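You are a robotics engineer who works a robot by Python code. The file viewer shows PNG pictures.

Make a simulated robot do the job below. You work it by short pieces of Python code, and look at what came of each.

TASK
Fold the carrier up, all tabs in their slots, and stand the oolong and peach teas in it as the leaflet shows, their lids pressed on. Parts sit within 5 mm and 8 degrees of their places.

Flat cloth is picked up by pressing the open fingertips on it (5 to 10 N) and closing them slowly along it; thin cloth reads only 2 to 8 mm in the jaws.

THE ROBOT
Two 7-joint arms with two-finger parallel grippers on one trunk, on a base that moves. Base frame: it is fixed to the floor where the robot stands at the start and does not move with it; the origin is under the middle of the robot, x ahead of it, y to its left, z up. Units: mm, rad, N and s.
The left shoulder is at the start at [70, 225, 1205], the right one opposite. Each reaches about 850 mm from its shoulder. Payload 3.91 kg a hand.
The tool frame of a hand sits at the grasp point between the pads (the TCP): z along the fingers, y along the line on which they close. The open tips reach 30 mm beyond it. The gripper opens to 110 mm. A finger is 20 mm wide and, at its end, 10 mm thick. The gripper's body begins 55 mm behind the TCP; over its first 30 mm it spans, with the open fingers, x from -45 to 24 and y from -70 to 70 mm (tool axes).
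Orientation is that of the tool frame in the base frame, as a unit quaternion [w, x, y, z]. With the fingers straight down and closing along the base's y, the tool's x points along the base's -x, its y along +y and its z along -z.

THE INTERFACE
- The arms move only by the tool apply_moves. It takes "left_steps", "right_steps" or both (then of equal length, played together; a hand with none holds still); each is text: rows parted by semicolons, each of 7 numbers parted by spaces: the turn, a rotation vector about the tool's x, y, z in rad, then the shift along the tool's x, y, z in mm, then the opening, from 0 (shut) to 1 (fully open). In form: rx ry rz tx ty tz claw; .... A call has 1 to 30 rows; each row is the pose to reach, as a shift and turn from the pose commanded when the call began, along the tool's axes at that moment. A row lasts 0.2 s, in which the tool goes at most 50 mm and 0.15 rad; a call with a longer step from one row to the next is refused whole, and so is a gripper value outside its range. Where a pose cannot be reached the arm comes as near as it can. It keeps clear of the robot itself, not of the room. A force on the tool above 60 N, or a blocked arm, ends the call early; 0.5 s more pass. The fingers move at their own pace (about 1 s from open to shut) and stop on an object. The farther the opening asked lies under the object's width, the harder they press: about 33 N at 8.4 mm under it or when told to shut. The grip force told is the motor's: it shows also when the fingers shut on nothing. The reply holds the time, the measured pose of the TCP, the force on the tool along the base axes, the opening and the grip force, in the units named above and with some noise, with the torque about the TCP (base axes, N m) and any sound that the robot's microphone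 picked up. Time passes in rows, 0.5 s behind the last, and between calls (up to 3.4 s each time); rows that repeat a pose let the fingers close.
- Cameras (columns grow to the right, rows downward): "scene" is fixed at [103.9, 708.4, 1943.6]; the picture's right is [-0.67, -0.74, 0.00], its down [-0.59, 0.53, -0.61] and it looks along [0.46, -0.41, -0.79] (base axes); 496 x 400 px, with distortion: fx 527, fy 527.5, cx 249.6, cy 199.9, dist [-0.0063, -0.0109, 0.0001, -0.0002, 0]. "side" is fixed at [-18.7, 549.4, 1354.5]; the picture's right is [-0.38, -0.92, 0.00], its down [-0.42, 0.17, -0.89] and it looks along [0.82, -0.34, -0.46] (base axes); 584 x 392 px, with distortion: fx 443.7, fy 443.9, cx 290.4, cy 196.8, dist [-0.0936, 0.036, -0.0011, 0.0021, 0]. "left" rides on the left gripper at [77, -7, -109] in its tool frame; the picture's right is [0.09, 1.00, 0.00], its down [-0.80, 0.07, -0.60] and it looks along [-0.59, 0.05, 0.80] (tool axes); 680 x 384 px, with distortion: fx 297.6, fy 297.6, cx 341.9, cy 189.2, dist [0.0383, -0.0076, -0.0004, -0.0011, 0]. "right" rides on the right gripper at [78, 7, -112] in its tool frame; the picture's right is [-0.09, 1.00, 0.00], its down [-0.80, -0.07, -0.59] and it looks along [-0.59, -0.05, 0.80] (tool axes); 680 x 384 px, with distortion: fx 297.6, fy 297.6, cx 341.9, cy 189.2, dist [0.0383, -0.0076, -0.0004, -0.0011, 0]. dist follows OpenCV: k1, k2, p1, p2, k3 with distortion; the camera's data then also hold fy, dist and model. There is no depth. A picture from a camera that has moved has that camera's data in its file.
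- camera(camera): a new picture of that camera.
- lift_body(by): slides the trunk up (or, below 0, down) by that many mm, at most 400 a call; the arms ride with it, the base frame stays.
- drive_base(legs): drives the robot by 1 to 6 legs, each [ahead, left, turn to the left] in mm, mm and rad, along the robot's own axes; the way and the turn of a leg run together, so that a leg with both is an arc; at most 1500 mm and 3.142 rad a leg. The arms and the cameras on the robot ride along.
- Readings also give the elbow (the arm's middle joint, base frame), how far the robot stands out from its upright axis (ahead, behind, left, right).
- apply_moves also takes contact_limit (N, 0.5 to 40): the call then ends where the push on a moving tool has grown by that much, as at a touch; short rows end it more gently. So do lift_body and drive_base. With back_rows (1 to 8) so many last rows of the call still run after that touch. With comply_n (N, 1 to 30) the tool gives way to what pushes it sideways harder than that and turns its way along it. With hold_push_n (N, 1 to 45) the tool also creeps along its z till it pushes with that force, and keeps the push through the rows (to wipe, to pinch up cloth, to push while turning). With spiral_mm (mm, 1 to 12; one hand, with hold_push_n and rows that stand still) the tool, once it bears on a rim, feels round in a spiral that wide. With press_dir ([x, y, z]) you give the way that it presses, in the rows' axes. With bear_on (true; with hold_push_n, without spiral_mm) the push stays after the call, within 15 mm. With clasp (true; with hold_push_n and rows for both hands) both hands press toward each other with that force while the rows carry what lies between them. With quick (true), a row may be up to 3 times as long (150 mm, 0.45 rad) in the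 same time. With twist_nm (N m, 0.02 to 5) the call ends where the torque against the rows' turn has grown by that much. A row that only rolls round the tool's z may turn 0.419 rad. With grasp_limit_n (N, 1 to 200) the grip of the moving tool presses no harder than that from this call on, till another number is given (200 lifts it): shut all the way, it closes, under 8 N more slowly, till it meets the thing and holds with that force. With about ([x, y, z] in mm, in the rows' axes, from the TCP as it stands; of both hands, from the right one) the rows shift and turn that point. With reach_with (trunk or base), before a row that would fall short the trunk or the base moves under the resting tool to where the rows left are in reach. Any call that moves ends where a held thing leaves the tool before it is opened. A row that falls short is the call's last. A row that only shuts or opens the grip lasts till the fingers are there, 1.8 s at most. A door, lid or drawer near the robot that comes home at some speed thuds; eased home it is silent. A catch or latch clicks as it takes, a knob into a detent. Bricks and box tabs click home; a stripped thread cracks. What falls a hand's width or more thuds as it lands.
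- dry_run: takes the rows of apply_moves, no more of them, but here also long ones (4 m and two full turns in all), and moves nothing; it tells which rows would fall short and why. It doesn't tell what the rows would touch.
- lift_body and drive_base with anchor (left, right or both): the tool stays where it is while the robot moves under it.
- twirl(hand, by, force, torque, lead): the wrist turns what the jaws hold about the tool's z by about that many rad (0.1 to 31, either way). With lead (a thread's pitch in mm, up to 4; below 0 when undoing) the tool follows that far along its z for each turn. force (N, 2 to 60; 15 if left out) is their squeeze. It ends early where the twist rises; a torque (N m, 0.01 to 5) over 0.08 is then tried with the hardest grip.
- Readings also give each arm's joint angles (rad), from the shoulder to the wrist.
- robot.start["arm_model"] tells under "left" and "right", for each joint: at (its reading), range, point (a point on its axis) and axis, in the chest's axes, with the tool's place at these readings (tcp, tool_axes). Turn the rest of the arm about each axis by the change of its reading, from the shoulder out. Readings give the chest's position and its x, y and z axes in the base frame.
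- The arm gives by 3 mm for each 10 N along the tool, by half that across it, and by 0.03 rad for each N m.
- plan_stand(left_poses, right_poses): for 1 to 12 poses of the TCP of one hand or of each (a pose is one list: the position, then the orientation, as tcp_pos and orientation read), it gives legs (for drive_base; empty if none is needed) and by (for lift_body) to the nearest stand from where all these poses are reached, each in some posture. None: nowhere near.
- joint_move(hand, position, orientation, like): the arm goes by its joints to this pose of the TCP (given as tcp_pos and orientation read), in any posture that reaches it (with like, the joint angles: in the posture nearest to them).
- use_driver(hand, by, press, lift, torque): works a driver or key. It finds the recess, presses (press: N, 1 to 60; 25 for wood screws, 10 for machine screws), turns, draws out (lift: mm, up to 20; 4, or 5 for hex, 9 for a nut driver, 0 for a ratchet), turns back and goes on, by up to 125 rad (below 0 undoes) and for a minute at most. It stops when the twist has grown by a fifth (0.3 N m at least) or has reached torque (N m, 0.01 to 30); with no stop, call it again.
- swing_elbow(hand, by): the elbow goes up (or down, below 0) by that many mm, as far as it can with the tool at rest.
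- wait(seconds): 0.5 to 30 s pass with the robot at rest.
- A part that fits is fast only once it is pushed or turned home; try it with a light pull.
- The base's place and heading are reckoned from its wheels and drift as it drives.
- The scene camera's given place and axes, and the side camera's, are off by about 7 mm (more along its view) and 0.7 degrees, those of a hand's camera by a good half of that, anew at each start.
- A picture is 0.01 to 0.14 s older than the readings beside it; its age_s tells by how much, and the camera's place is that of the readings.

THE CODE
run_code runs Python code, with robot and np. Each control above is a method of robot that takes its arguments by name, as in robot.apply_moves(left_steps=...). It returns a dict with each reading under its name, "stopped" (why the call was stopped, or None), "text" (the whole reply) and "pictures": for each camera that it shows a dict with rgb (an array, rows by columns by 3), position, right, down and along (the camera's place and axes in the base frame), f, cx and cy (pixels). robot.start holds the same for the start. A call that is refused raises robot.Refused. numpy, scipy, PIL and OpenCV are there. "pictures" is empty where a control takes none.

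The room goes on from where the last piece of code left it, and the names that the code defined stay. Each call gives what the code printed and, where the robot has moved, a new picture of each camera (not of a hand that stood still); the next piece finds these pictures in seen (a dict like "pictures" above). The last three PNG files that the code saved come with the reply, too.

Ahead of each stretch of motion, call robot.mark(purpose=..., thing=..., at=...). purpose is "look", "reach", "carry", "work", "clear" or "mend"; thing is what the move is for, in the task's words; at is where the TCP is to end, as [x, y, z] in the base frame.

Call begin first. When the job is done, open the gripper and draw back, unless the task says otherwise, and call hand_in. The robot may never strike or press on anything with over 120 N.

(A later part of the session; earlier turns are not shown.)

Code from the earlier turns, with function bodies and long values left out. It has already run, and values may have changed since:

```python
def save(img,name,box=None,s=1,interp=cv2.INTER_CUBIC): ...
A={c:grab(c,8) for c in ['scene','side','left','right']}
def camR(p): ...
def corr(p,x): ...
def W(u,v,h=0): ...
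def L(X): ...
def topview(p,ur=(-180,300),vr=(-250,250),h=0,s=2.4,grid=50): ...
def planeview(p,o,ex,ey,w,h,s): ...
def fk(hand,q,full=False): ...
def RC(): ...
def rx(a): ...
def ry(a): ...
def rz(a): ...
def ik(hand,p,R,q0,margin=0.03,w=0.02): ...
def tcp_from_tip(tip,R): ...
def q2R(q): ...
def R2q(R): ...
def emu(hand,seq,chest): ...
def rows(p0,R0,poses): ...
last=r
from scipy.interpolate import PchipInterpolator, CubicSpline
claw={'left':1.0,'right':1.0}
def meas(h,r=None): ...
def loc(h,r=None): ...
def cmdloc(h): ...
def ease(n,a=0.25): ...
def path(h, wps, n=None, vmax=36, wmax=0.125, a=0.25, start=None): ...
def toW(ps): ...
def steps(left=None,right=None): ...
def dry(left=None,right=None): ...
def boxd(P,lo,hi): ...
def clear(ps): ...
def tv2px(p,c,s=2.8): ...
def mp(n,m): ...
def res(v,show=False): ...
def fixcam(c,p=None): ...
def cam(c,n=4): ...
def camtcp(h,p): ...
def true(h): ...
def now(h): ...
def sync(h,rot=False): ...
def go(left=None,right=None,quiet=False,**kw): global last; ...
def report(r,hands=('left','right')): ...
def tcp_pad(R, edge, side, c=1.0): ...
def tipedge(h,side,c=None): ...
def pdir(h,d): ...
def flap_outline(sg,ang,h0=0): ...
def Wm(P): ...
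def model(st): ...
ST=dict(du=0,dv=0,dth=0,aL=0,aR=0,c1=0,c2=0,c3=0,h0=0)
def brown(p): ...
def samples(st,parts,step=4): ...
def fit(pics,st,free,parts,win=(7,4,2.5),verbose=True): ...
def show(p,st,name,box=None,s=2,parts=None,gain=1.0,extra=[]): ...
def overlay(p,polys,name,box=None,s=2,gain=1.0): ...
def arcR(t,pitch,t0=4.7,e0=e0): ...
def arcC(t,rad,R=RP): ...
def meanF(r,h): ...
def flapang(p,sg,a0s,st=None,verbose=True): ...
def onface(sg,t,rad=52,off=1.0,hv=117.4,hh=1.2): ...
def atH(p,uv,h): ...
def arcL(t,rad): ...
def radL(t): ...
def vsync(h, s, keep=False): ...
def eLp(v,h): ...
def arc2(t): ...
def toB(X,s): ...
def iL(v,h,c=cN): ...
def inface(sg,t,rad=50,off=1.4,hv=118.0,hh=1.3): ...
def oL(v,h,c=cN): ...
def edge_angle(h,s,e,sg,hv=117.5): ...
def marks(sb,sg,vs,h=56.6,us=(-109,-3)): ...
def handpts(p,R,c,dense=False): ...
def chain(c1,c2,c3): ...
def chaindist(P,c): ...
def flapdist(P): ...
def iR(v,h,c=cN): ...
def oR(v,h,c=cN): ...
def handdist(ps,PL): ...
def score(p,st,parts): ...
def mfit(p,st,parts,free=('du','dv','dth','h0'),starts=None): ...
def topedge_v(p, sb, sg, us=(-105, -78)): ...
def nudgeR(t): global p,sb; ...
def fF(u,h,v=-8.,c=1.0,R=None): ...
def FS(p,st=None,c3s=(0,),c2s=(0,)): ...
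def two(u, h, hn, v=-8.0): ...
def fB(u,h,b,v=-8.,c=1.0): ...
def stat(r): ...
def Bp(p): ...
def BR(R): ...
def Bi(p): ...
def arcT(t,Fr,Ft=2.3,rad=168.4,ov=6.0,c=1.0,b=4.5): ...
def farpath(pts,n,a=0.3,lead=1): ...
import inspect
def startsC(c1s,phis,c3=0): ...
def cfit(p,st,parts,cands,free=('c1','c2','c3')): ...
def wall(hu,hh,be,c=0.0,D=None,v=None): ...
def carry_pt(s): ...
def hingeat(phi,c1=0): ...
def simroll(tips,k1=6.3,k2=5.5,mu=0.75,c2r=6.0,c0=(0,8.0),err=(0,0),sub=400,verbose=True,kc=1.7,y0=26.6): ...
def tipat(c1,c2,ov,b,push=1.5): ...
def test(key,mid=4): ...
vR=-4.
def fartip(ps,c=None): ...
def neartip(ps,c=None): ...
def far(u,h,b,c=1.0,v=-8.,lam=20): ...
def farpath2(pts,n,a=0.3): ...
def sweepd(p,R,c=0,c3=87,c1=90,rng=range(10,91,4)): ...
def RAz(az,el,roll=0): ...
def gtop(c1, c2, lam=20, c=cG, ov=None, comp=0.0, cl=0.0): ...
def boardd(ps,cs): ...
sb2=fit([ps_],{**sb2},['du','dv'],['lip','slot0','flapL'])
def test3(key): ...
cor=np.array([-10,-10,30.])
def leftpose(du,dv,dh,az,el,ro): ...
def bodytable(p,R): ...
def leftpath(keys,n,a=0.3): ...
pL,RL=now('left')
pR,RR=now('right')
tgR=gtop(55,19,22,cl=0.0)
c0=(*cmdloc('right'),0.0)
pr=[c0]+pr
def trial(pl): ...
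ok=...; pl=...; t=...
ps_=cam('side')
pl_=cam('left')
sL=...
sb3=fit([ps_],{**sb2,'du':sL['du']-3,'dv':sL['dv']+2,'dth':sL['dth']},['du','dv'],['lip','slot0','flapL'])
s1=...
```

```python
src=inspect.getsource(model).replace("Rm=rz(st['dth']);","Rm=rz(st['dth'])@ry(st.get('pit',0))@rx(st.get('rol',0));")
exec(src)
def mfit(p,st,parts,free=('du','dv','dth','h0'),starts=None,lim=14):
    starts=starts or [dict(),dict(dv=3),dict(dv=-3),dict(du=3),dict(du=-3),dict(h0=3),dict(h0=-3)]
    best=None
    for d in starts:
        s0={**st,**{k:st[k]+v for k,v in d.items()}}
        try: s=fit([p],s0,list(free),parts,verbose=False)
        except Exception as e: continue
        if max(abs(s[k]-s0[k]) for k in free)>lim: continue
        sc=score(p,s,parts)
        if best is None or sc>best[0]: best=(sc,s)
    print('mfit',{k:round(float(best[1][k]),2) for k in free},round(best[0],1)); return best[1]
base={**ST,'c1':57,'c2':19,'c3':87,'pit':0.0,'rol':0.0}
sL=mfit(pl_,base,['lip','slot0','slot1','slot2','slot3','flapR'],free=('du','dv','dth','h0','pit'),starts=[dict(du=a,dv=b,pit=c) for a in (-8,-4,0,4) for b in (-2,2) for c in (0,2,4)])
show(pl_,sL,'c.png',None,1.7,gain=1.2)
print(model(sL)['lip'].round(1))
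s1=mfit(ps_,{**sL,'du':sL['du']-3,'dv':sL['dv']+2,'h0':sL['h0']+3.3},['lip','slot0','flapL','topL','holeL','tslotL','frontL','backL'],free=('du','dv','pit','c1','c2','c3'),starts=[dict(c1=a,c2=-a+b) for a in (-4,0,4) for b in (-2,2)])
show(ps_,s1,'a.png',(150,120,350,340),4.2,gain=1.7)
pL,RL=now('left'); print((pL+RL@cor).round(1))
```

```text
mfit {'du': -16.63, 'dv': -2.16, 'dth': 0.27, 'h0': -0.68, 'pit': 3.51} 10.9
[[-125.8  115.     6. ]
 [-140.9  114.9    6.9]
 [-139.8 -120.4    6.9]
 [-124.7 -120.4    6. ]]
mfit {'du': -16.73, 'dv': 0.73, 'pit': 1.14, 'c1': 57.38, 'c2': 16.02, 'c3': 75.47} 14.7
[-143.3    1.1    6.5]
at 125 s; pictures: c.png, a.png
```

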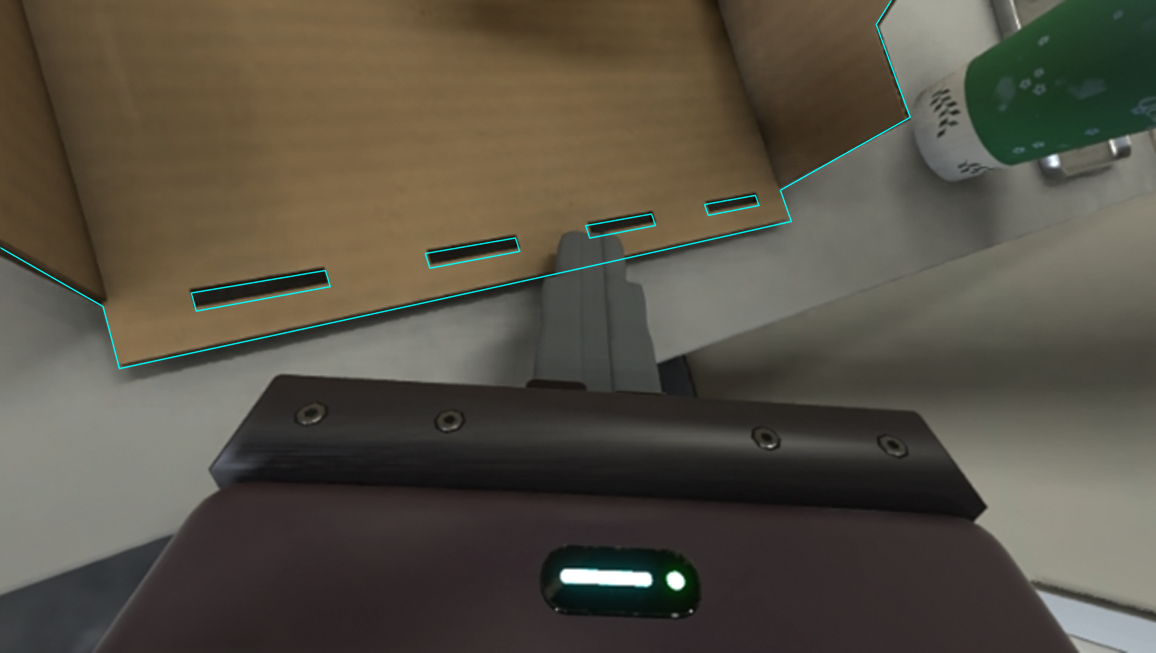

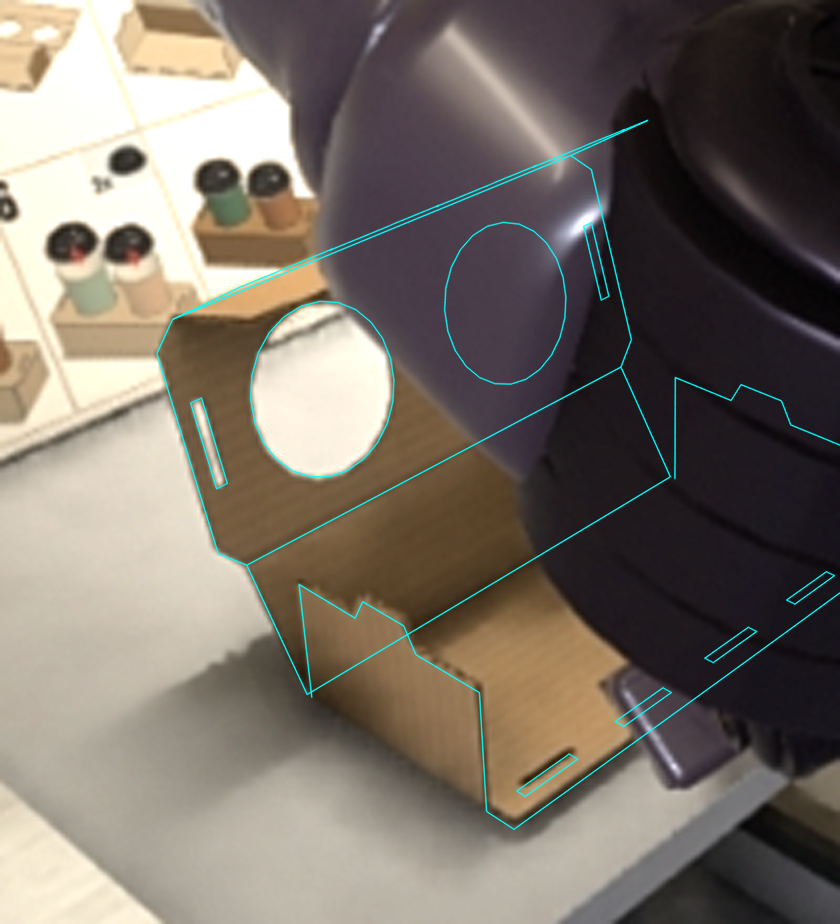

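```python
ST.update(du=-16.0,dv=-1.8,dth=0.1,h0=0.3)
def Lpose(u,v,h,az=40,el=38,ro=-28):   # left lower corner, table frame
    R=RAz(az,el,ro); return (np.array([u,v,h])-R@cor,R,0)
def lowered(ps,dz): return [(p-np.array([0,0,dz]),R,c) for p,R,c in ps]
keyC=[(58,20,62,1.5,20),(62,26,67,1.5,22),(72,34,68,1.5,22),(82,43,67,1.5,22),(88,54,66,1.5,20),(91,66,65,1.5,15),(91,78,65,1.5,10),(91,90,65,1.5,5)]
TC=[tipat(a,b,o,bb,p) for a,b,o,p,bb in keyC]
prC=[far(*t,0.95,vR,l) for t,l in zip(TC,(22,21,19,17,15,13,11,10))]
for dz in (0,50,90):
    print('dz',dz)
    for u,h,az,el,ro in ((-143,-3,40,38,-28),(-155,-3,40,38,-28),(-157,4,40,38,-28),(-165,4,40,38,-28),(-143,-3,32,40,-20),(-160,4,32,40,-20),(-175,30,40,40,-20)):
        ps=lowered([Lpose(-143,1,6.5),Lpose(u,1,h,az,el,ro)],dz)
        t=robot.dry_run(**steps(ps,None))['text']; print('  ',(u,h,az,el,ro),t[:120])
    print('  R',robot.dry_run(**steps(None,lowered(prC,dz)))['text'][:200])
```

```text
dz 0
   (-143, -3, 40, 38, -28) every row is in reach
   (-155, -3, 40, 38, -28) left hand would fall short: row 2 (row 2: the arm would meet the robot's body; short by 15.0 mm and 0.0 rad; the last po
   (-157, 4, 40, 38, -28) left hand would fall short: row 2 (row 2: the arm would meet the robot's body; short by 14.0 mm and 0.0 rad; the last po
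   (-165, 4, 40, 38, -28) left hand would fall short: row 2 (row 2: the arm would meet the robot's body; short by 22.0 mm and 0.0 rad; the last po
   (-143, -3, 32, 40, -20) left hand would fall short: row 2 (row 2: the arm would meet the robot's body; short by 10.0 mm and 0.122 rad; the last 
   (-160, 4, 32, 40, -20) left hand would fall short: row 2 (row 2: the arm would meet the robot's body; short by 19.0 mm and 0.122 rad; the last 
   (-175, 30, 40, 40, -20) left hand would fall short: row 2 (row 2: the arm would meet the robot's body; short by 40.0 mm and 0.14 rad; the last p
  R every row is in reach
dz 50
   (-143, -3, 40, 38, -28) left hand would fall short: row 1, 2 (row 1: the arm would meet the robot's body; short by 5.0 mm and 0.0 rad; another p
   (-155, -3, 40, 38, -28) left hand would fall short: row 1, 2 (row 1: the arm would meet the robot's body; short by 5.0 mm and 0.0 rad; another p
   (-157, 4, 40, 38, -28) left hand would fall short: row 1, 2 (row 1: the arm would meet the robot's body; short by 5.0 mm and 0.0 rad; another p
   (-165, 4, 40, 38, -28) left hand would fall short: row 1, 2 (row 1: the arm would meet the robot's body; short by 5.0 mm and 0.0 rad; another p
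   (-143, -3, 32, 40, -20) left hand would fall short: row 1 (row 1: the arm would meet the robot's body; short by 5.0 mm and 0.0 rad; another post
   (-160, 4, 32, 40, -20) left hand would fall short: row 1, 2 (row 1: the arm would meet the robot's body; short by 5.0 mm and 0.0 rad; another p
   (-175, 30, 40, 40, -20) left hand would fall short: row 1, 2 (row 1: the arm would meet the robot's body; short by 5.0 mm and 0.0 rad; another p
  R every row is in reach
dz 90
   (-143, -3, 40, 38, -28) left hand would fall short: row 1, 2 (row 1: the arm would meet the robot's body; short by 46.0 mm and 0.0 rad; another 
   (-155, -3, 40, 38, -28) left hand would fall short: row 1, 2 (row 1: the arm would meet the robot's body; short by 46.0 mm and 0.0 rad; another 
   (-157, 4, 40, 38, -28) left hand would fall short: row 1, 2 (row 1: the arm would meet the robot's body; short by 46.0 mm and 0.0 rad; another 
   (-165, 4, 40, 38, -28) left hand would fall short: row 1, 2 (row 1: the arm would meet the robot's body; short by 46.0 mm and 0.0 rad; another 
   (-143, -3, 32, 40, -20) left hand would fall short: row 1 (row 1: the arm would meet the robot's body; short by 46.0 mm and 0.0 rad; another pos
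   (-160, 4, 32, 40, -20) left hand would fall short: row 1, 2 (row 1: the arm would meet the robot's body; short by 46.0 mm and 0.0 rad; another 
   (-175, 30, 40, 40, -20) left hand would fall short: row 1, 2 (row 1: the arm would meet the robot's body; short by 46.0 mm and 0.0 rad; another 
  R every row is in reach
at 125 s; pictures: scene, side
```

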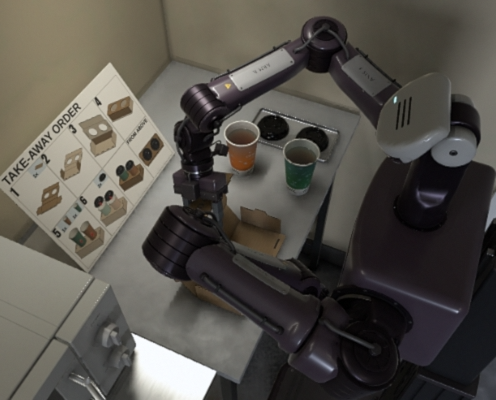

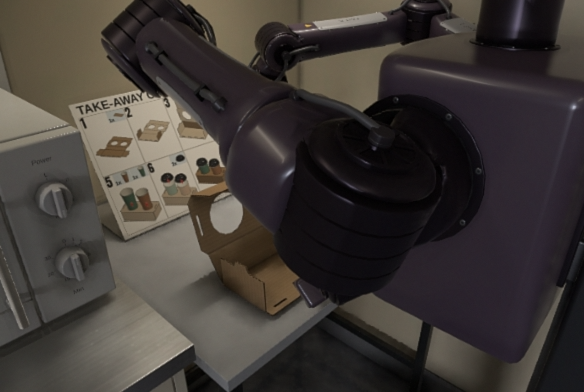

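```python
cO=0.95
def shift(ps,du): return (ps[0]+np.array([du,0,0.]),ps[1],ps[2])
nA=12
S=np.r_[0,0,ease(nA-2,0.35)]
keyA=np.array([(57,17,62,-14,17,22),(58,18,66,0,19,21),(63,30,66,1.5,21,19),(72,42,66,1.5,22,17),(83,50,66,1.5,21,15)],float)
dA=np.array([0,0.14,0.42,0.72,1.0])
fA=PchipInterpolator(dA,keyA)
DU=25.
dus=DU*np.r_[0,0,0,ease(nA-3,0.4)]
prA=[];plA=[]
p0,R0=cmdloc('right')
for i,(s,du) in enumerate(zip(S,dus)):
    k=fA(s); t=tipat(*k[:3],k[4],k[3]); ps=shift(far(*t,cO,-3,k[5]),du)
    if i==0: ps=(p0,R0,cO)
    prA.append(ps)
    w=du/DU
    h=[2.0,-3.0,-4.5][min(i,2)]
    plA.append(Lpose(-144.0+du+1.0*w,1,h,40-8*w,38+2*w,-28+8*w))
print(np.array([x[0] for x in prA]).round(0).tolist())
offL=np.array([0,0,1.5])
print('hands',[handdist([a],handpts(b[0]+offL,b[1],0)) for a,b in zip(prA,plA)])
print('body-table',[bodytable(b[0]+offL,b[1])[0] for b in plA])
def bd(ps,du,c,skipfar=False):
    p,R,cc=ps; H=handpts(p,R,cc); Hl=(H-p)@R
    if skipfar: H=H[~((Hl[:,1]<-50*cc)&(Hl[:,2]>-54))]
    return round(chaindist(np.array([Bi(x-np.array([du,0,0])) for x in H]),c))
print('right-board',[bd(a,du,(*fA(s)[:2],87),True) for a,s,du in zip(prA,S,dus)])
print('left-board',[bd(a,du,(*fA(s)[:2],87)) for a,s,du in zip(plA,S,dus)], sweepd(plA[-1][0]+offL-[DU,0,0],plA[-1][1],rng=range(40,91,5)))
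print(robot.dry_run(**steps(plA,prA))['text'])
ret=[Lpose(-144+DU+1-x,1,h,32+a,40,-20) for x,h,a in ((4,-1,1),(8,2,2),(12,3,3),(16,3,4))]
print(robot.dry_run(**steps(plA+ret,None))['text'])
```

```text
[[19.0, -8.0, 143.0], [5.0, -7.0, 141.0], [2.0, -7.0, 141.0], [-6.0, -6.0, 143.0], [-10.0, -6.0, 145.0], [-17.0, -5.0, 148.0], [-24.0, -5.0, 150.0], [-32.0, -4.0, 150.0], [-40.0, -4.0, 148.0], [-47.0, -3.0, 146.0], [-51.0, -3.0, 144.0], [-52.0, -3.0, 143.0]]
hands [113, 99, 96, 88, 82, 73, 63, 51, 41, 33, 29, 28]
body-table [17.4, 14.7, 13.3, 13.3, 13.0, 10.9, 8.6, 7.8, 8.8, 9.9, 10.5, 10.7]
right-board [14, 11, 11, 11, 11, 15, 18, 14, 15, 22, 26, 27]
left-board [115, 114, 114, 114, 114, 98, 76, 53, 39, 40, 44, 45] [38, 39, 29, 20, 12, 13, 12, 6, 1, 1, 0]
every row is in reach
every row is in reach
at 125 s; pictures: scene, side
```

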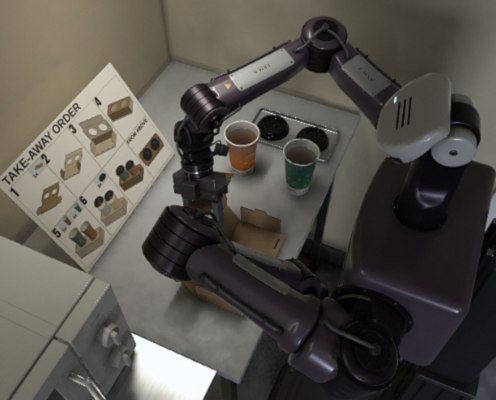

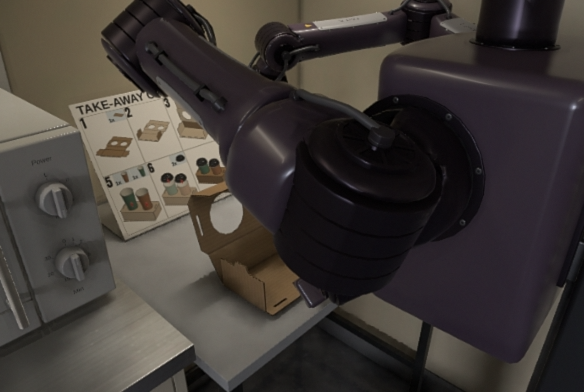

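```python
nA=14
S=np.r_[0,0,0,ease(nA-3,0.35)]
keyA=np.array([(57,17,58,-20,16,22),(58,18,66,0,19,21),(63,30,66,1.5,21,19),(72,42,66,1.5,22,17),(83,50,66,1.5,21,15)],float)
dA=np.array([0,0.18,0.44,0.73,1.0]); fA=PchipInterpolator(dA,keyA)
dus=DU*np.r_[0,0,0,0,0,ease(nA-5,0.4)]
prA=[];plA=[]
for i,(s,du) in enumerate(zip(S,dus)):
    k=fA(s); t=tipat(*k[:3],k[4],k[3]); ps=shift(far(*t,cO,-3,k[5]),du)
    if i<3: ps=(p0,R0,cO if i>0 else 0.0)
    prA.append(ps); w=du/DU
    plA.append(Lpose(-144.0+du+1.0*w,1,[0.0,-4.0,-4.5][min(i,2)],40-8*w,38+2*w,-28+8*w))
print(np.array([x[0] for x in prA]).round(0).tolist())
t=robot.dry_run(**steps(plA,prA))['text']; assert 'every' in t, t
robot.mark(purpose='work',thing='top of the carrier',at=[float(x) for x in W(*prA[-1][0])])
r=go(left=plA,right=prA,grasp_limit_n=200)
ps_=cam('side'); pl_=cam('left'); pr_=cam('right')
base={**ST,'du':8.0,'c1':83,'c2':50,'c3':87,'pit':0.0}
sL=mfit(pl_,base,['lip','slot0','slot1','slot2','slot3'],free=('du','dv','dth','h0'),starts=[dict(du=a,dv=b) for a in (-8,-4,0,4) for b in (-3,0,3)])
s1=mfit(ps_,{**sL,'du':sL['du']-3,'dv':sL['dv']+3,'h0':3.7},['lip','slot0','flapL','topL','holeL','tslotL','frontL','backL'],free=('du','dv','c1','c2','c3'),starts=[dict(c1=a,c2=-a+b) for a in (-8,-4,0,4) for b in (-3,0,3)])
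show(ps_,s1,'a.png',(150,130,350,340),4.2,gain=1.7)
show(pl_,{**sL,**{k:s1[k] for k in ('c1','c2','c3')}},'c.png',None,1.7,gain=1.5)
show(pr_,{**sL,**{k:s1[k] for k in ('c1','c2','c3')}},'b.png',None,1.7,gain=1.3)
```

```text
[[19.0, -8.0, 143.0], [19.0, -8.0, 143.0], [19.0, -8.0, 143.0], [8.0, -7.0, 142.0], [-0.0, -7.0, 142.0], [-9.0, -6.0, 143.0], [-14.0, -6.0, 146.0], [-22.0, -5.0, 149.0], [-28.0, -5.0, 150.0], [-36.0, -4.0, 150.0], [-43.0, -4.0, 148.0], [-48.0, -3.0, 145.0], [-51.0, -3.0, 144.0], [-52.0, -3.0, 143.0]]
t 127.9 stopped None
Traceback (most recent call last):
  File "code17", line 22, in report
    p,R=now(h); F=RC().T@np.array(r[h+'_wrist_force'])
        ~~~^^^
  File "code17", line 5, in now
    p,R=true(h); return L(p),RC().T@R
        ~~~~^^^
  File "code17", line 3, in true
    p=robot.camera(camera=h)['pictures'][h]; return camtcp(h,p)
                                                    ~~~~~~^^^^^
  File "code16", line 12, in camtcp
    R=camR(p).T@camR(TC[h]); return p['position']-R@TC[h]['position'],R
                     ~~^^^
TypeError: list indices must be integers or slices, not str
at 128 s; pictures: scene, right, left, side
```

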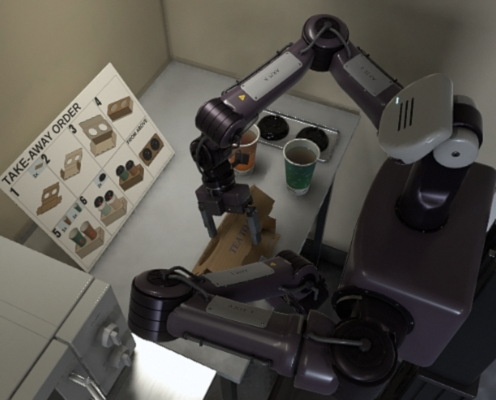

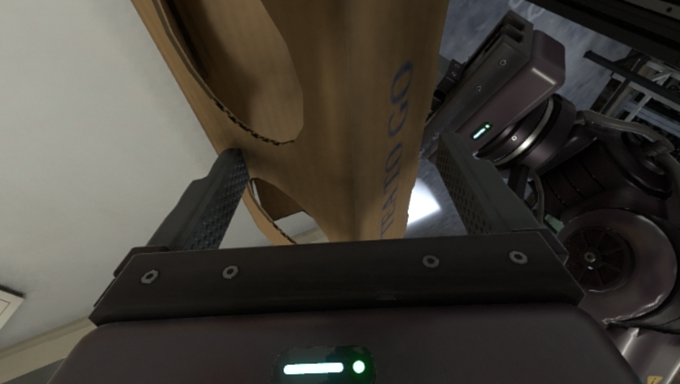

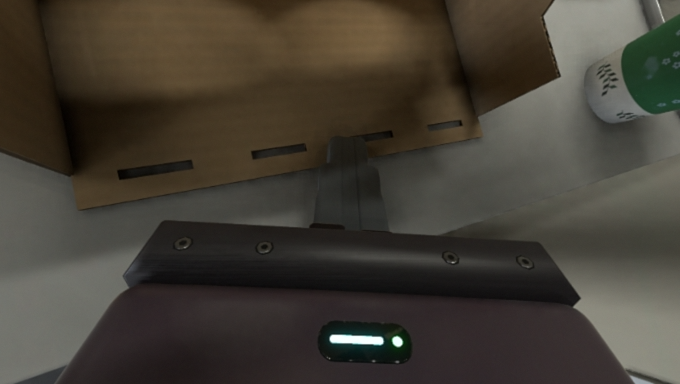

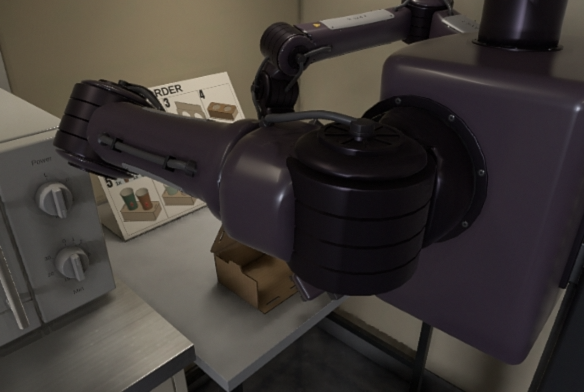

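```python
import linecache
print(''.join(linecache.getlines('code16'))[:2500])
print(L(last['left_elbow']),last['left_joint angles'],last['text'][-900:])
```

```text
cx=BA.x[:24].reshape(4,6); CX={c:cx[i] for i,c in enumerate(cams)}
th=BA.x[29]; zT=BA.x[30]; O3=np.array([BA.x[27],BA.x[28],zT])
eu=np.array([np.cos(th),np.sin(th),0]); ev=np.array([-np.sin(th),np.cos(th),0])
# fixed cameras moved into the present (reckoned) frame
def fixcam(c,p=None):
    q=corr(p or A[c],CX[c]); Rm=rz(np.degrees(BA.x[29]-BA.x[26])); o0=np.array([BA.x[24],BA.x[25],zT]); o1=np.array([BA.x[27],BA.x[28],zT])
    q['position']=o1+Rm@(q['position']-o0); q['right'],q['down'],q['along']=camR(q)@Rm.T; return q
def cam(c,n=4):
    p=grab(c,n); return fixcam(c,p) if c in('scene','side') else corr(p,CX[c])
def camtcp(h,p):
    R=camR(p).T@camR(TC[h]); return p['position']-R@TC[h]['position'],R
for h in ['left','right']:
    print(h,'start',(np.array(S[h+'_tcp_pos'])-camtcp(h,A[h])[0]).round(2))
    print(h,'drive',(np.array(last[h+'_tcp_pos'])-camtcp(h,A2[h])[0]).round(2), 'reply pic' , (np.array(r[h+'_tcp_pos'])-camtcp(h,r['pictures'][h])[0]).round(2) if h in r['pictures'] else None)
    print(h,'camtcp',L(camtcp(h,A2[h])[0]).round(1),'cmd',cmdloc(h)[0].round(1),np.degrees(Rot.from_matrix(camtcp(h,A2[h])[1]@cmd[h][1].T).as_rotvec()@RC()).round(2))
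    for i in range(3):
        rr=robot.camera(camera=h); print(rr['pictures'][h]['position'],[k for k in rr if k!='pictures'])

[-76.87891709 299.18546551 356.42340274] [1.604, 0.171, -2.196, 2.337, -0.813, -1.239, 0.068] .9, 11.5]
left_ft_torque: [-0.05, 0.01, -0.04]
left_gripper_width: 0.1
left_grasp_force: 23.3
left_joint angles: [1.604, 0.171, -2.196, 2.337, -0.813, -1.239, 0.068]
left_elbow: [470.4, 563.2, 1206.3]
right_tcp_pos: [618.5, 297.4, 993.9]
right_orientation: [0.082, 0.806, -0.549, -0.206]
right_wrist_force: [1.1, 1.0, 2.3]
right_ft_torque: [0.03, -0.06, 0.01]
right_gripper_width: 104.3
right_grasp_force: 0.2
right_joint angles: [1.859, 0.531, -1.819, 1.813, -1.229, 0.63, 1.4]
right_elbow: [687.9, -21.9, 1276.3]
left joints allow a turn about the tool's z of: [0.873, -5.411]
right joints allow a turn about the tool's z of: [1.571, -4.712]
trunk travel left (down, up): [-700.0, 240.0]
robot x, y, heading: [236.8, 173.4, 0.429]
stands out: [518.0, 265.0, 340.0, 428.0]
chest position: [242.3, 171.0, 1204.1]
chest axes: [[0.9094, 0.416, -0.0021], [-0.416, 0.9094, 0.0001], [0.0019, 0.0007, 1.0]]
at 128 s; pictures: none, as the robot has not moved
```

```python
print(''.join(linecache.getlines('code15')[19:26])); print(type(A),type(A['left']) if isinstance(A,dict) else None)
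TC={}
for h in ('left','right'):
    S_=robot.start; p=np.array(S_[h+'_tcp_pos']); R=q2R(S_[h+'_orientation']); q=dict(A[h]); q['position']=R.T@(A[h]['position']-p); q['right'],q['down'],q['along']=camR(A[h])@R; TC[h]=q
TC['left']['position']=np.array([77,-7,-109.]);TC['right']['position']=np.array([78,7,-112.])
report(last)
ps_=cam('side'); pl_=cam('left'); pr_=cam('right')
base={**ST,'du':8.0,'c1':83,'c2':50,'c3':87,'pit':0.0}
sL=mfit(pl_,base,['lip','slot0','slot1','slot2','slot3'],free=('du','dv','dth','h0'),starts=[dict(du=a,dv=b) for a in (-8,-4,0,4) for b in (-3,0,3)])
s1=mfit(ps_,{**sL,'du':sL['du']-3,'dv':sL['dv']+3,'h0':3.7},['lip','slot0','flapL','topL','tslotL','backL'],free=('du','dv','c1','c2'),starts=[dict(c1=a,c2=-a+b) for a in (-8,-4,0,4) for b in (-3,0,3)])
show(ps_,s1,'a.png',(190,190,330,330),6,gain=1.7)
show(pl_,{**sL,**{k:s1[k] for k in ('c1','c2','c3')}},'c.png',None,1.7,gain=1.5)
show(pr_,{**sL,**{k:s1[k] for k in ('c1','c2','c3')}},'b.png',None,1.7,gain=1.3)
```

```text
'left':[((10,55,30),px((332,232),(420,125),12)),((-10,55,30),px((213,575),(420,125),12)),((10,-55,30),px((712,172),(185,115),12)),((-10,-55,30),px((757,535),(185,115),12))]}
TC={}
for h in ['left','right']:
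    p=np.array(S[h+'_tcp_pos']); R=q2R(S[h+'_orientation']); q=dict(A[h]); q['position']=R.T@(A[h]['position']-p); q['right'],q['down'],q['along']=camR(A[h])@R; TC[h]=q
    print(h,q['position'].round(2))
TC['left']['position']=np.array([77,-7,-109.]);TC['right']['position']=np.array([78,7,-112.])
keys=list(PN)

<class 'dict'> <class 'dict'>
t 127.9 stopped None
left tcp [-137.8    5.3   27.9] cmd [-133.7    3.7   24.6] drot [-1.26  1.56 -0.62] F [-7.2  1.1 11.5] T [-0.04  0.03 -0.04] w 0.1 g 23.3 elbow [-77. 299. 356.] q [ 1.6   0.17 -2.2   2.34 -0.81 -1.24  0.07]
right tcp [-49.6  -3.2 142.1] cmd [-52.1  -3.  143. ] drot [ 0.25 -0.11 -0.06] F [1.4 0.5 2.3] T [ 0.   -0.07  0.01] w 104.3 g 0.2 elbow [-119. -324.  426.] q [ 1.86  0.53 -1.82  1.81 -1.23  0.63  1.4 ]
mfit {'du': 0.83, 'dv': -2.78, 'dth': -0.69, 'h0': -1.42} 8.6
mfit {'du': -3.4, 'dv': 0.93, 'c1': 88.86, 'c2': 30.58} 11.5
at 128 s; pictures: a.png, c.png, b.png
```

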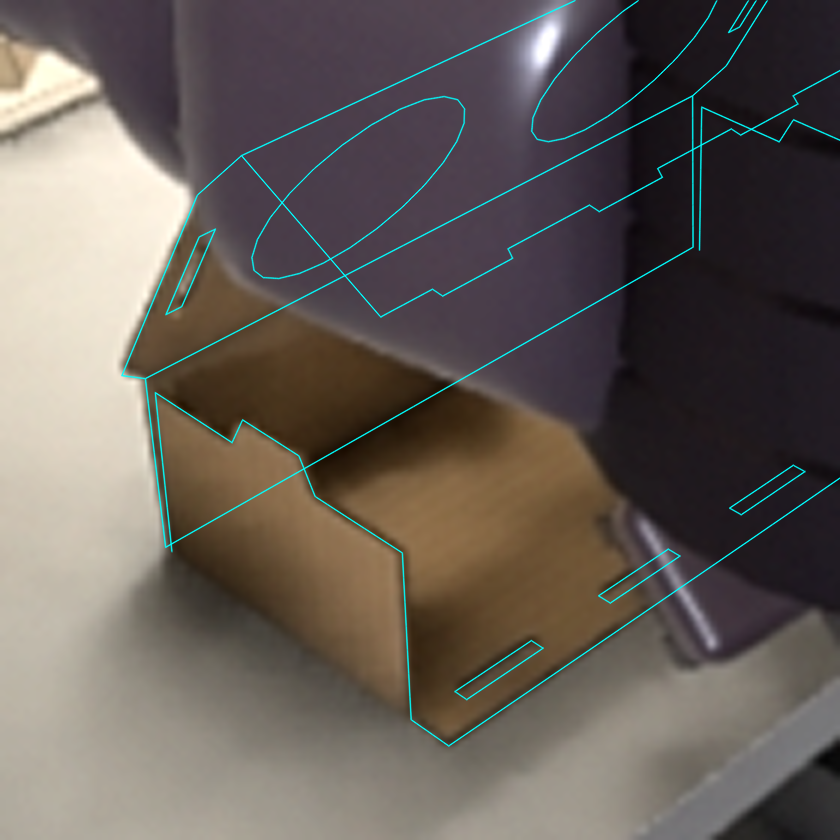

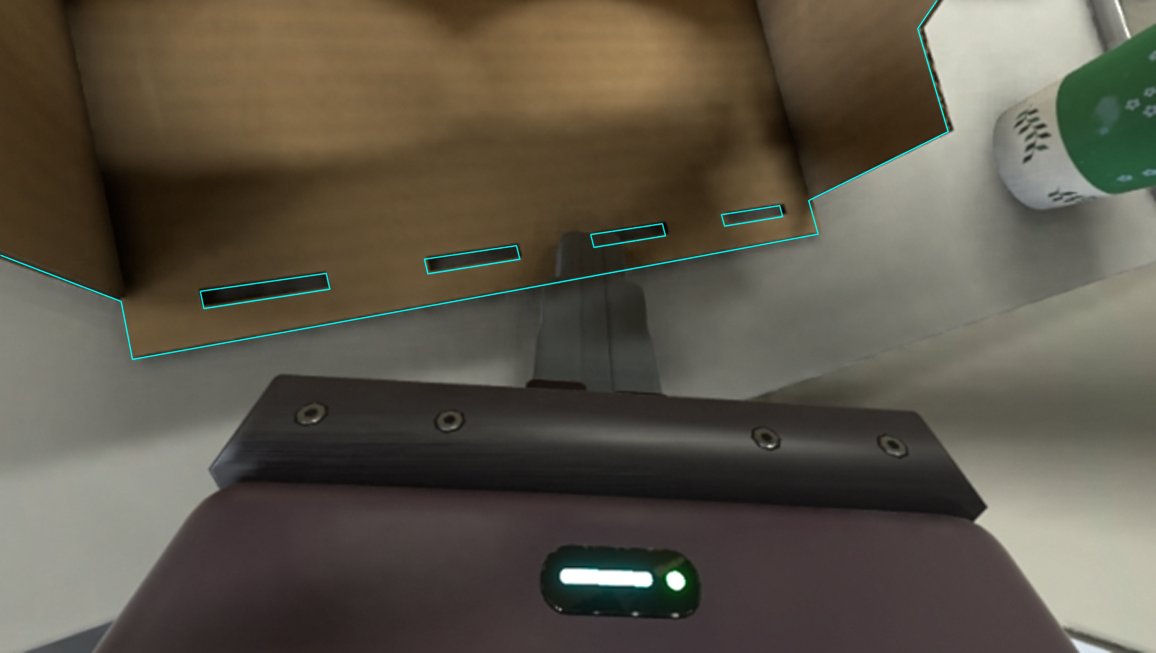

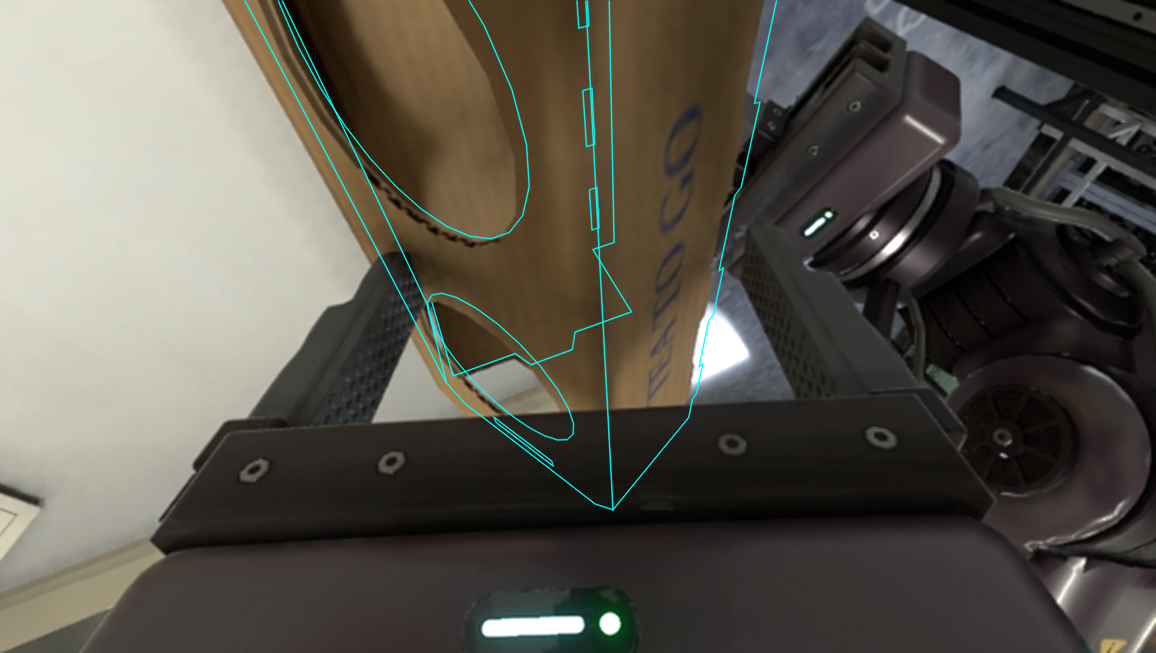

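```python
ST.update(du=0.6,dv=-2.2,dth=-0.6,h0=0.2)
s2=mfit(pr_,{**ST,'c1':87,'c2':32,'c3':88,'h0':1.5},['k2','holeL','holeR','edge'],free=('c1','c2','c3','dv'),starts=[dict(c1=a,c2=-a+b) for a in (-6,-3,0) for b in (-2,0,2)])
show(pr_,s2,'b.png',None,1.7,gain=1.3,parts=['k2','holeL','holeR','edge','k3','flapL'])
pR,RR=now('right'); tipn=Bi(pR+RR@np.array([10,-52.15,30])); print(tipn)
for c1 in (84,86,88):
    P2=np.array([0,1.4])+60.7*np.array([np.cos(np.radians(c1)),np.sin(np.radians(c1))]); d=tipn[[0,2]]-P2; print(c1,np.hypot(*d),np.degrees(np.arctan2(d[1],d[0])+np.arcsin(1.4/np.hypot(*d))))
pL,RL=now('left'); print(Bi(pL+RL@cor).round(1), bodytable(pL,RL), sweepd(pL,RL,rng=range(40,91,5)))
```

```text
mfit {'c1': 84.83, 'c2': 35.73, 'c3': 88.04, 'dv': -2.27} 9.6
[-12.74552484  -2.76525368  93.97995388]
84 37.444452260525615 122.7953952171881
86 36.25041607269081 120.14390037256192
88 35.20833295858836 117.25057567725614
[-123.6    2.6   -1.5] (11.8, 11.8) [34, 35, 25, 17, 8, 8, 9, 2, 1, 1, 0]
at 128 s; pictures: b.png
```

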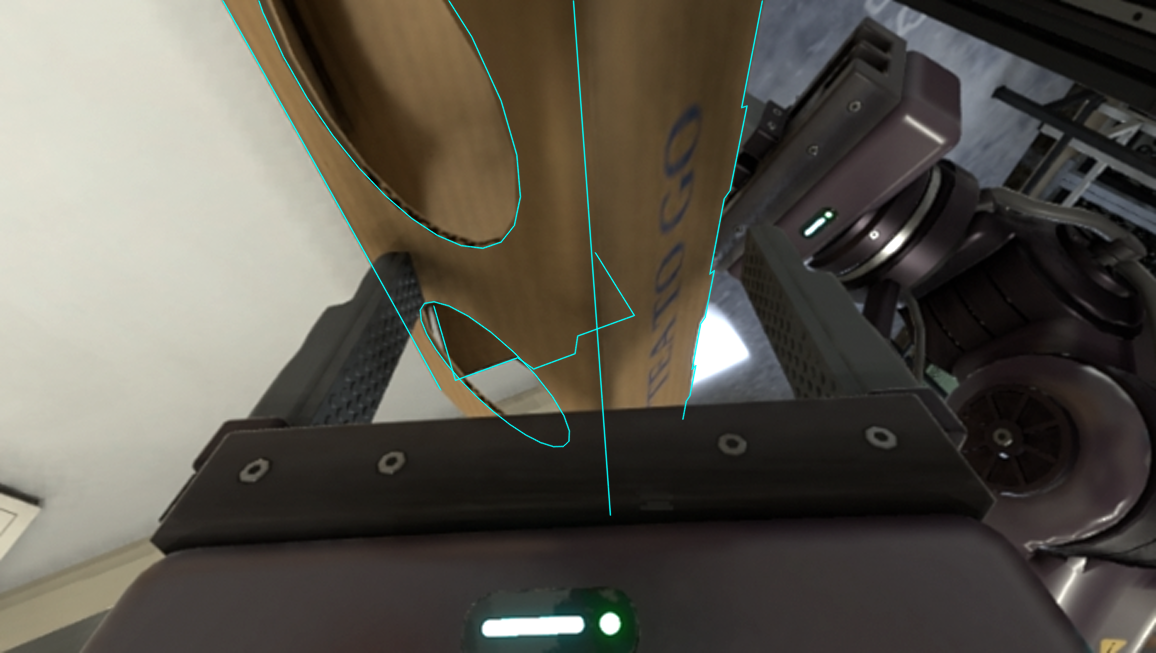

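```python
tc=Bi(cmdloc('right')[0]+cmdloc('right')[1]@np.array([10,-55*cO,30])); print(tc)
keyB=[(88.5,45,74.5,1.5,21,0.92,14),(91,55,74.5,1.5,21.5,0.86,12),(92,64,74.5,1.5,22,0.82,10)]
ptsB=[(tc[0],tc[2],21,cO,tc[1],15)]+[(*tipat(a,b,o,bb,p),c,-3.5,l) for a,b,o,p,bb,c,l in keyB]
prB,QB=farpath2(ptsB,6,a=0.4); prB=[(p,R,float(c)) for p,R,c in prB]
cs=[x[2] for x in prB]; cs=cs[1:]+[cs[-1]]; prB=[(p,R,c) for (p,R,_),c in zip(prB,cs)]
print(QB.round(1)); print([handdist([a],handpts(*now('left'),0)) for a in prB])
t=robot.dry_run(**steps(None,prB))['text']; assert 'every' in t, t
robot.mark(purpose='work',thing='top of the carrier',at=[float(x) for x in W(*prB[-1][0])])
r=go(right=prB)
ps_=cam('side'); pl_=cam('left'); pr_=cam('right')
s2=mfit(pr_,{**ST,'c1':90,'c2':64,'c3':88,'h0':1.5},['k2','holeL','holeR','k3'],free=('c1','c2','dv'),starts=[dict(c1=a,c2=-a+b) for a in (-3,0) for b in (-4,0,4)])
show(pr_,s2,'b.png',None,1.7,gain=1.3,parts=['k2','holeL','holeR','edge','k3','flapL','tslotL','topL'])
s1=mfit(ps_,{**ST,'du':-3.4,'dv':0.9,'h0':3.7,'c1':90,'c2':64,'c3':88},['lip','slot0','flapL','topL','tslotL','frontL','edge'],free=('du','dv','c2','c3'),starts=[dict(c2=b) for b in (-4,0,4)])
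show(ps_,s1,'a.png',(190,190,330,330),6,gain=1.7)
show(pl_,{**ST,**{k:s1[k] for k in ('c1','c2','c3')}},'c.png',None,1.7,gain=1.5)
```

```text
[-15.20462592  -2.80062531  94.78280962]
[[-16.6  93.9  21.    0.9  -3.   14.9]
 [-20.5  91.2  21.    0.9  -3.4  14.5]
 [-26.6  86.8  21.1   0.9  -3.5  13.5]
 [-32.2  82.1  21.5   0.9  -3.5  11.8]
 [-35.   78.4  21.9   0.8  -3.5  10.5]
 [-35.9  77.   22.    0.8  -3.5  10. ]]
[29, 29, 27, 26, 26, 26]
t 129.8 stopped None
left tcp [-137.6    4.8   28.3] cmd [-133.7    3.7   24.6] drot [-1.4   1.36 -0.37] F [-5.4  0.  11.6] T [ 0.   -0.04 -0.02] w 0.1 g 23.2 elbow [-77. 299. 356.] q [ 1.6   0.17 -2.2   2.34 -0.81 -1.24  0.07]
right tcp [-65.7  -0.6 124.6] cmd [-65.4  -0.4 122.9] drot [-0.26 -0.32  0.13] F [2.2 0.2 4. ] T [-0.03 -0.22 -0.01] w 94.4 g 0.1 elbow [-109. -303.  423.] q [ 1.84  0.46 -1.84  1.81 -1.26  0.6   1.43]
mfit {'c1': 93.23, 'c2': 64.16, 'dv': -2.6} 8.0
mfit {'du': -2.56, 'dv': 1.05, 'c2': 67.64, 'c3': 82.15} 11.9
at 130 s; pictures: scene, right, side, b.png, a.png, c.png
```

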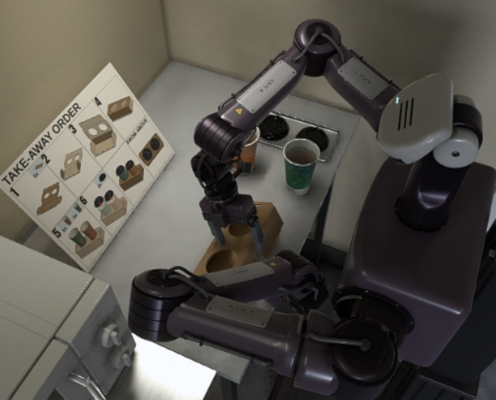

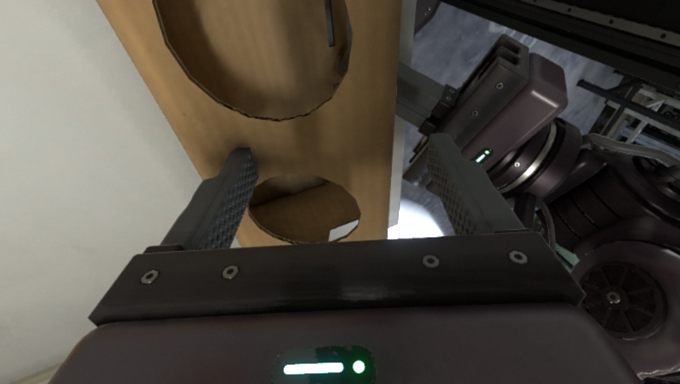

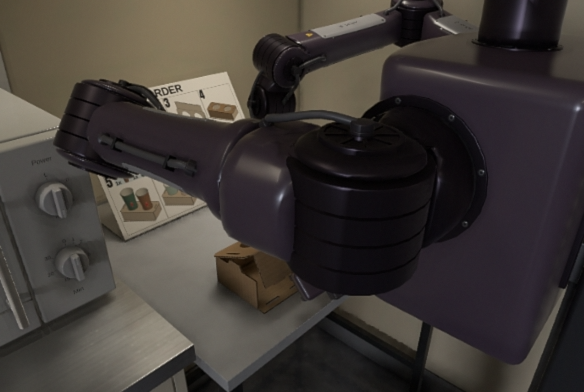

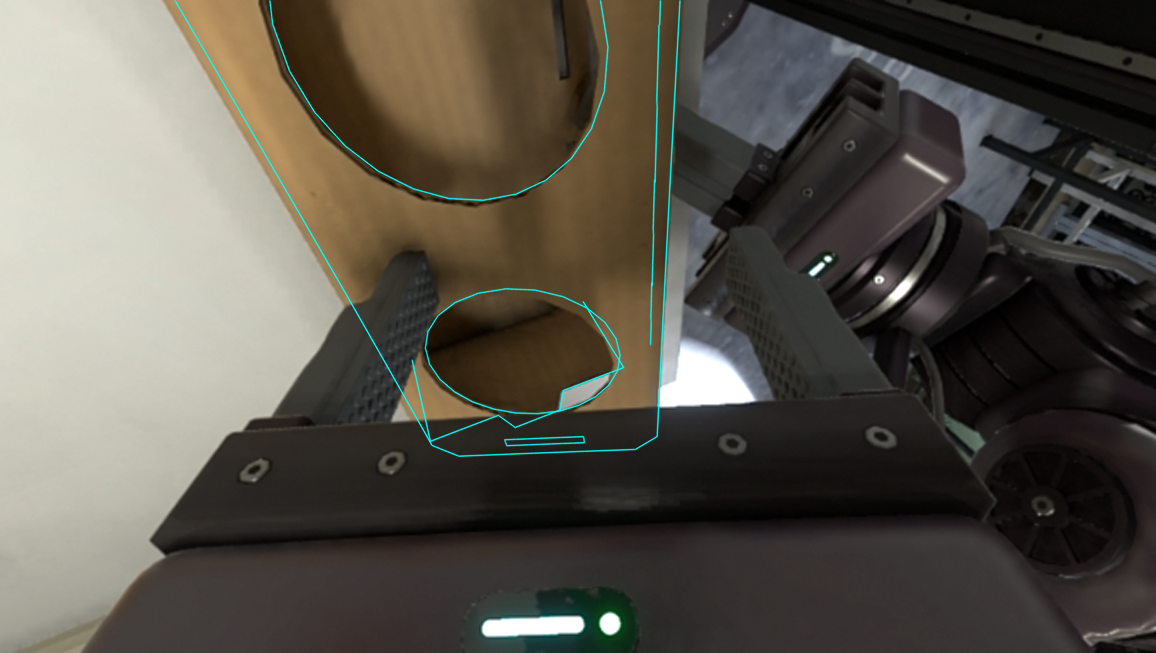

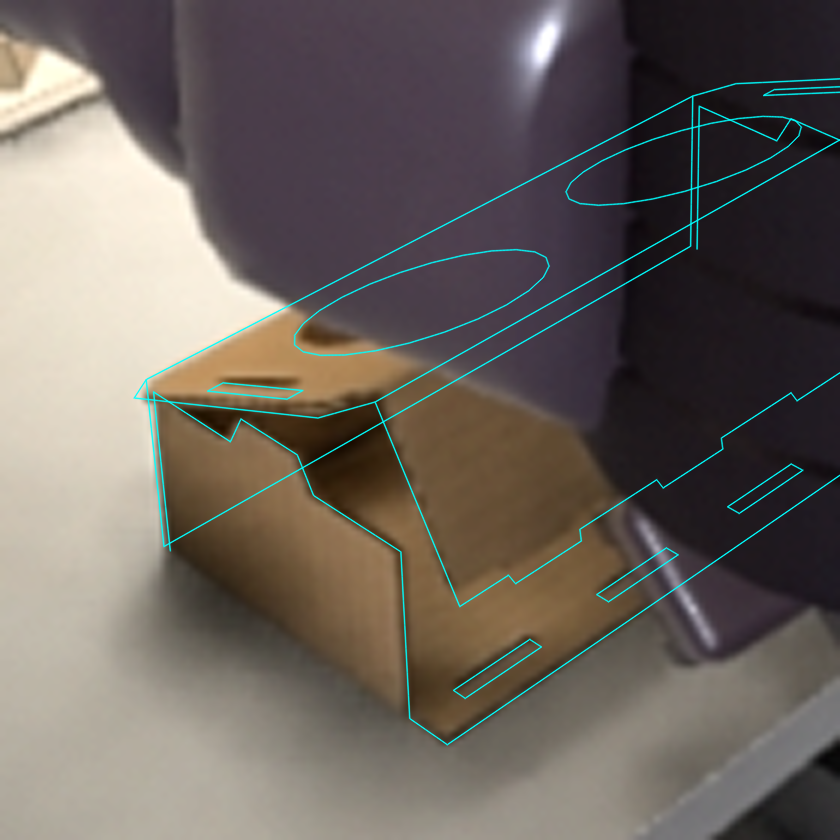

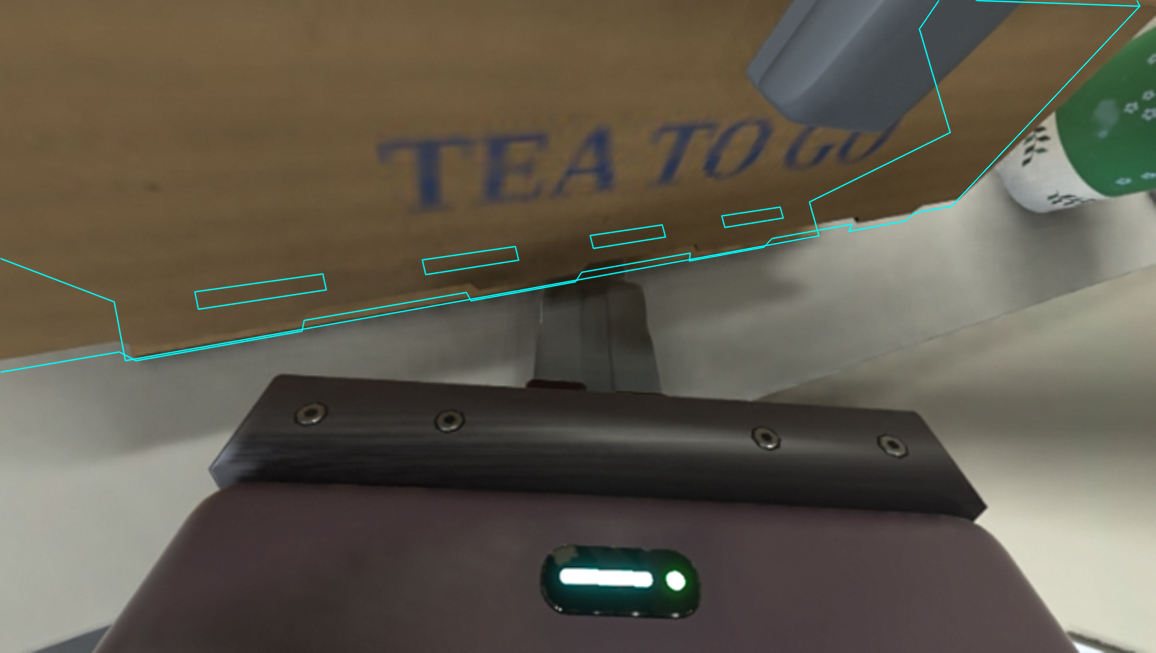

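```python
save(np.clip(ps_['rgb']*1.7,0,255).astype(np.uint8),'c.png',(200,230,300,320),9)
tc=QB[-1]
keyC=[(91.5,71,74.5,1.5,20,0.76,8),(91,79,74.5,1.2,14,0.64,5)]
ptsC=[tuple(tc)]+[(*tipat(a,b,o,bb,p),c,-5,l) for a,b,o,p,bb,c,l in keyC]
prC,QC=farpath2(ptsC,5,a=0.4); prC=[(p,R,float(c)) for p,R,c in prC]
cs=[x[2] for x in prC]; cs=cs[1:]+[cs[-1]]; prC=[(p,R,c) for (p,R,_),c in zip(prC,cs)]
prC=[(*cmdloc('right'),claw['right'])]+prC
plC=[Lpose(-118-24*s,1,-4.5+6.0*min(1,2.2*s),32+8*s,40-2*s,-20-8*s) for s in ease(5,0.35)]
print(QC.round(1)); print(neartip(prC).round(1))
t=robot.dry_run(**steps(plC,prC))['text']; print(t); assert 'every' in t
robot.mark(purpose='work',thing='top of the carrier',at=[float(x) for x in W(*prC[-1][0])])
r=go(left=plC,right=prC)
ps_=cam('side',6); pl_=cam('left'); pr_=cam('right'); pc_=cam('scene',6)
save(np.clip(ps_['rgb']*1.7,0,255).astype(np.uint8),'a.png',(200,230,300,320),9)
save(np.clip(pc_['rgb']*1.5,0,255).astype(np.uint8),'b.png',(180,190,300,320),7)
```

```text
[[-36.2  75.7  21.5   0.8  -4.1   9.4]
 [-36.9  72.7  19.7   0.8  -5.    7.8]
 [-37.2  70.   17.    0.7  -5.    6.1]
 [-37.4  68.9  14.8   0.7  -5.    5.2]
 [-37.4  68.7  14.    0.6  -5.    5. ]]
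[[-119.5   -3.5  110.8]
 [-115.8   -4.1  107. ]
 [-111.7   -5.    99.5]
 [-107.9   -5.    91.7]
 [-106.1   -5.    87. ]
 [-105.7   -5.    85.7]]
every row is in reach
t 131.7 stopped None
left tcp [-157.8    7.7   30.8] cmd [-156.4    7.7   30.6] drot [-0.89  1.17  0.  ] F [-0.1 -0.5 -0.4] T [ 0.02 -0.01  0.  ] w 0.1 g 23.9 elbow [-91. 220. 435.] q [ 1.89 -0.09 -2.45  2.41 -0.4  -1.24  0.19]
right tcp [-63.3   0.4 109.2] cmd [-63.4   0.8 107.1] drot [-0.08 -0.52 -0.14] F [-1.  -2.   4.1] T [-0.12 -0.11 -0.02] w 73.4 g 0.0 elbow [-106. -289.  440.] q [ 1.89  0.4  -1.9   1.88 -1.23  0.46  1.51]
at 132 s; pictures: scene, right, left, side, c.png, a.png, b.png
```

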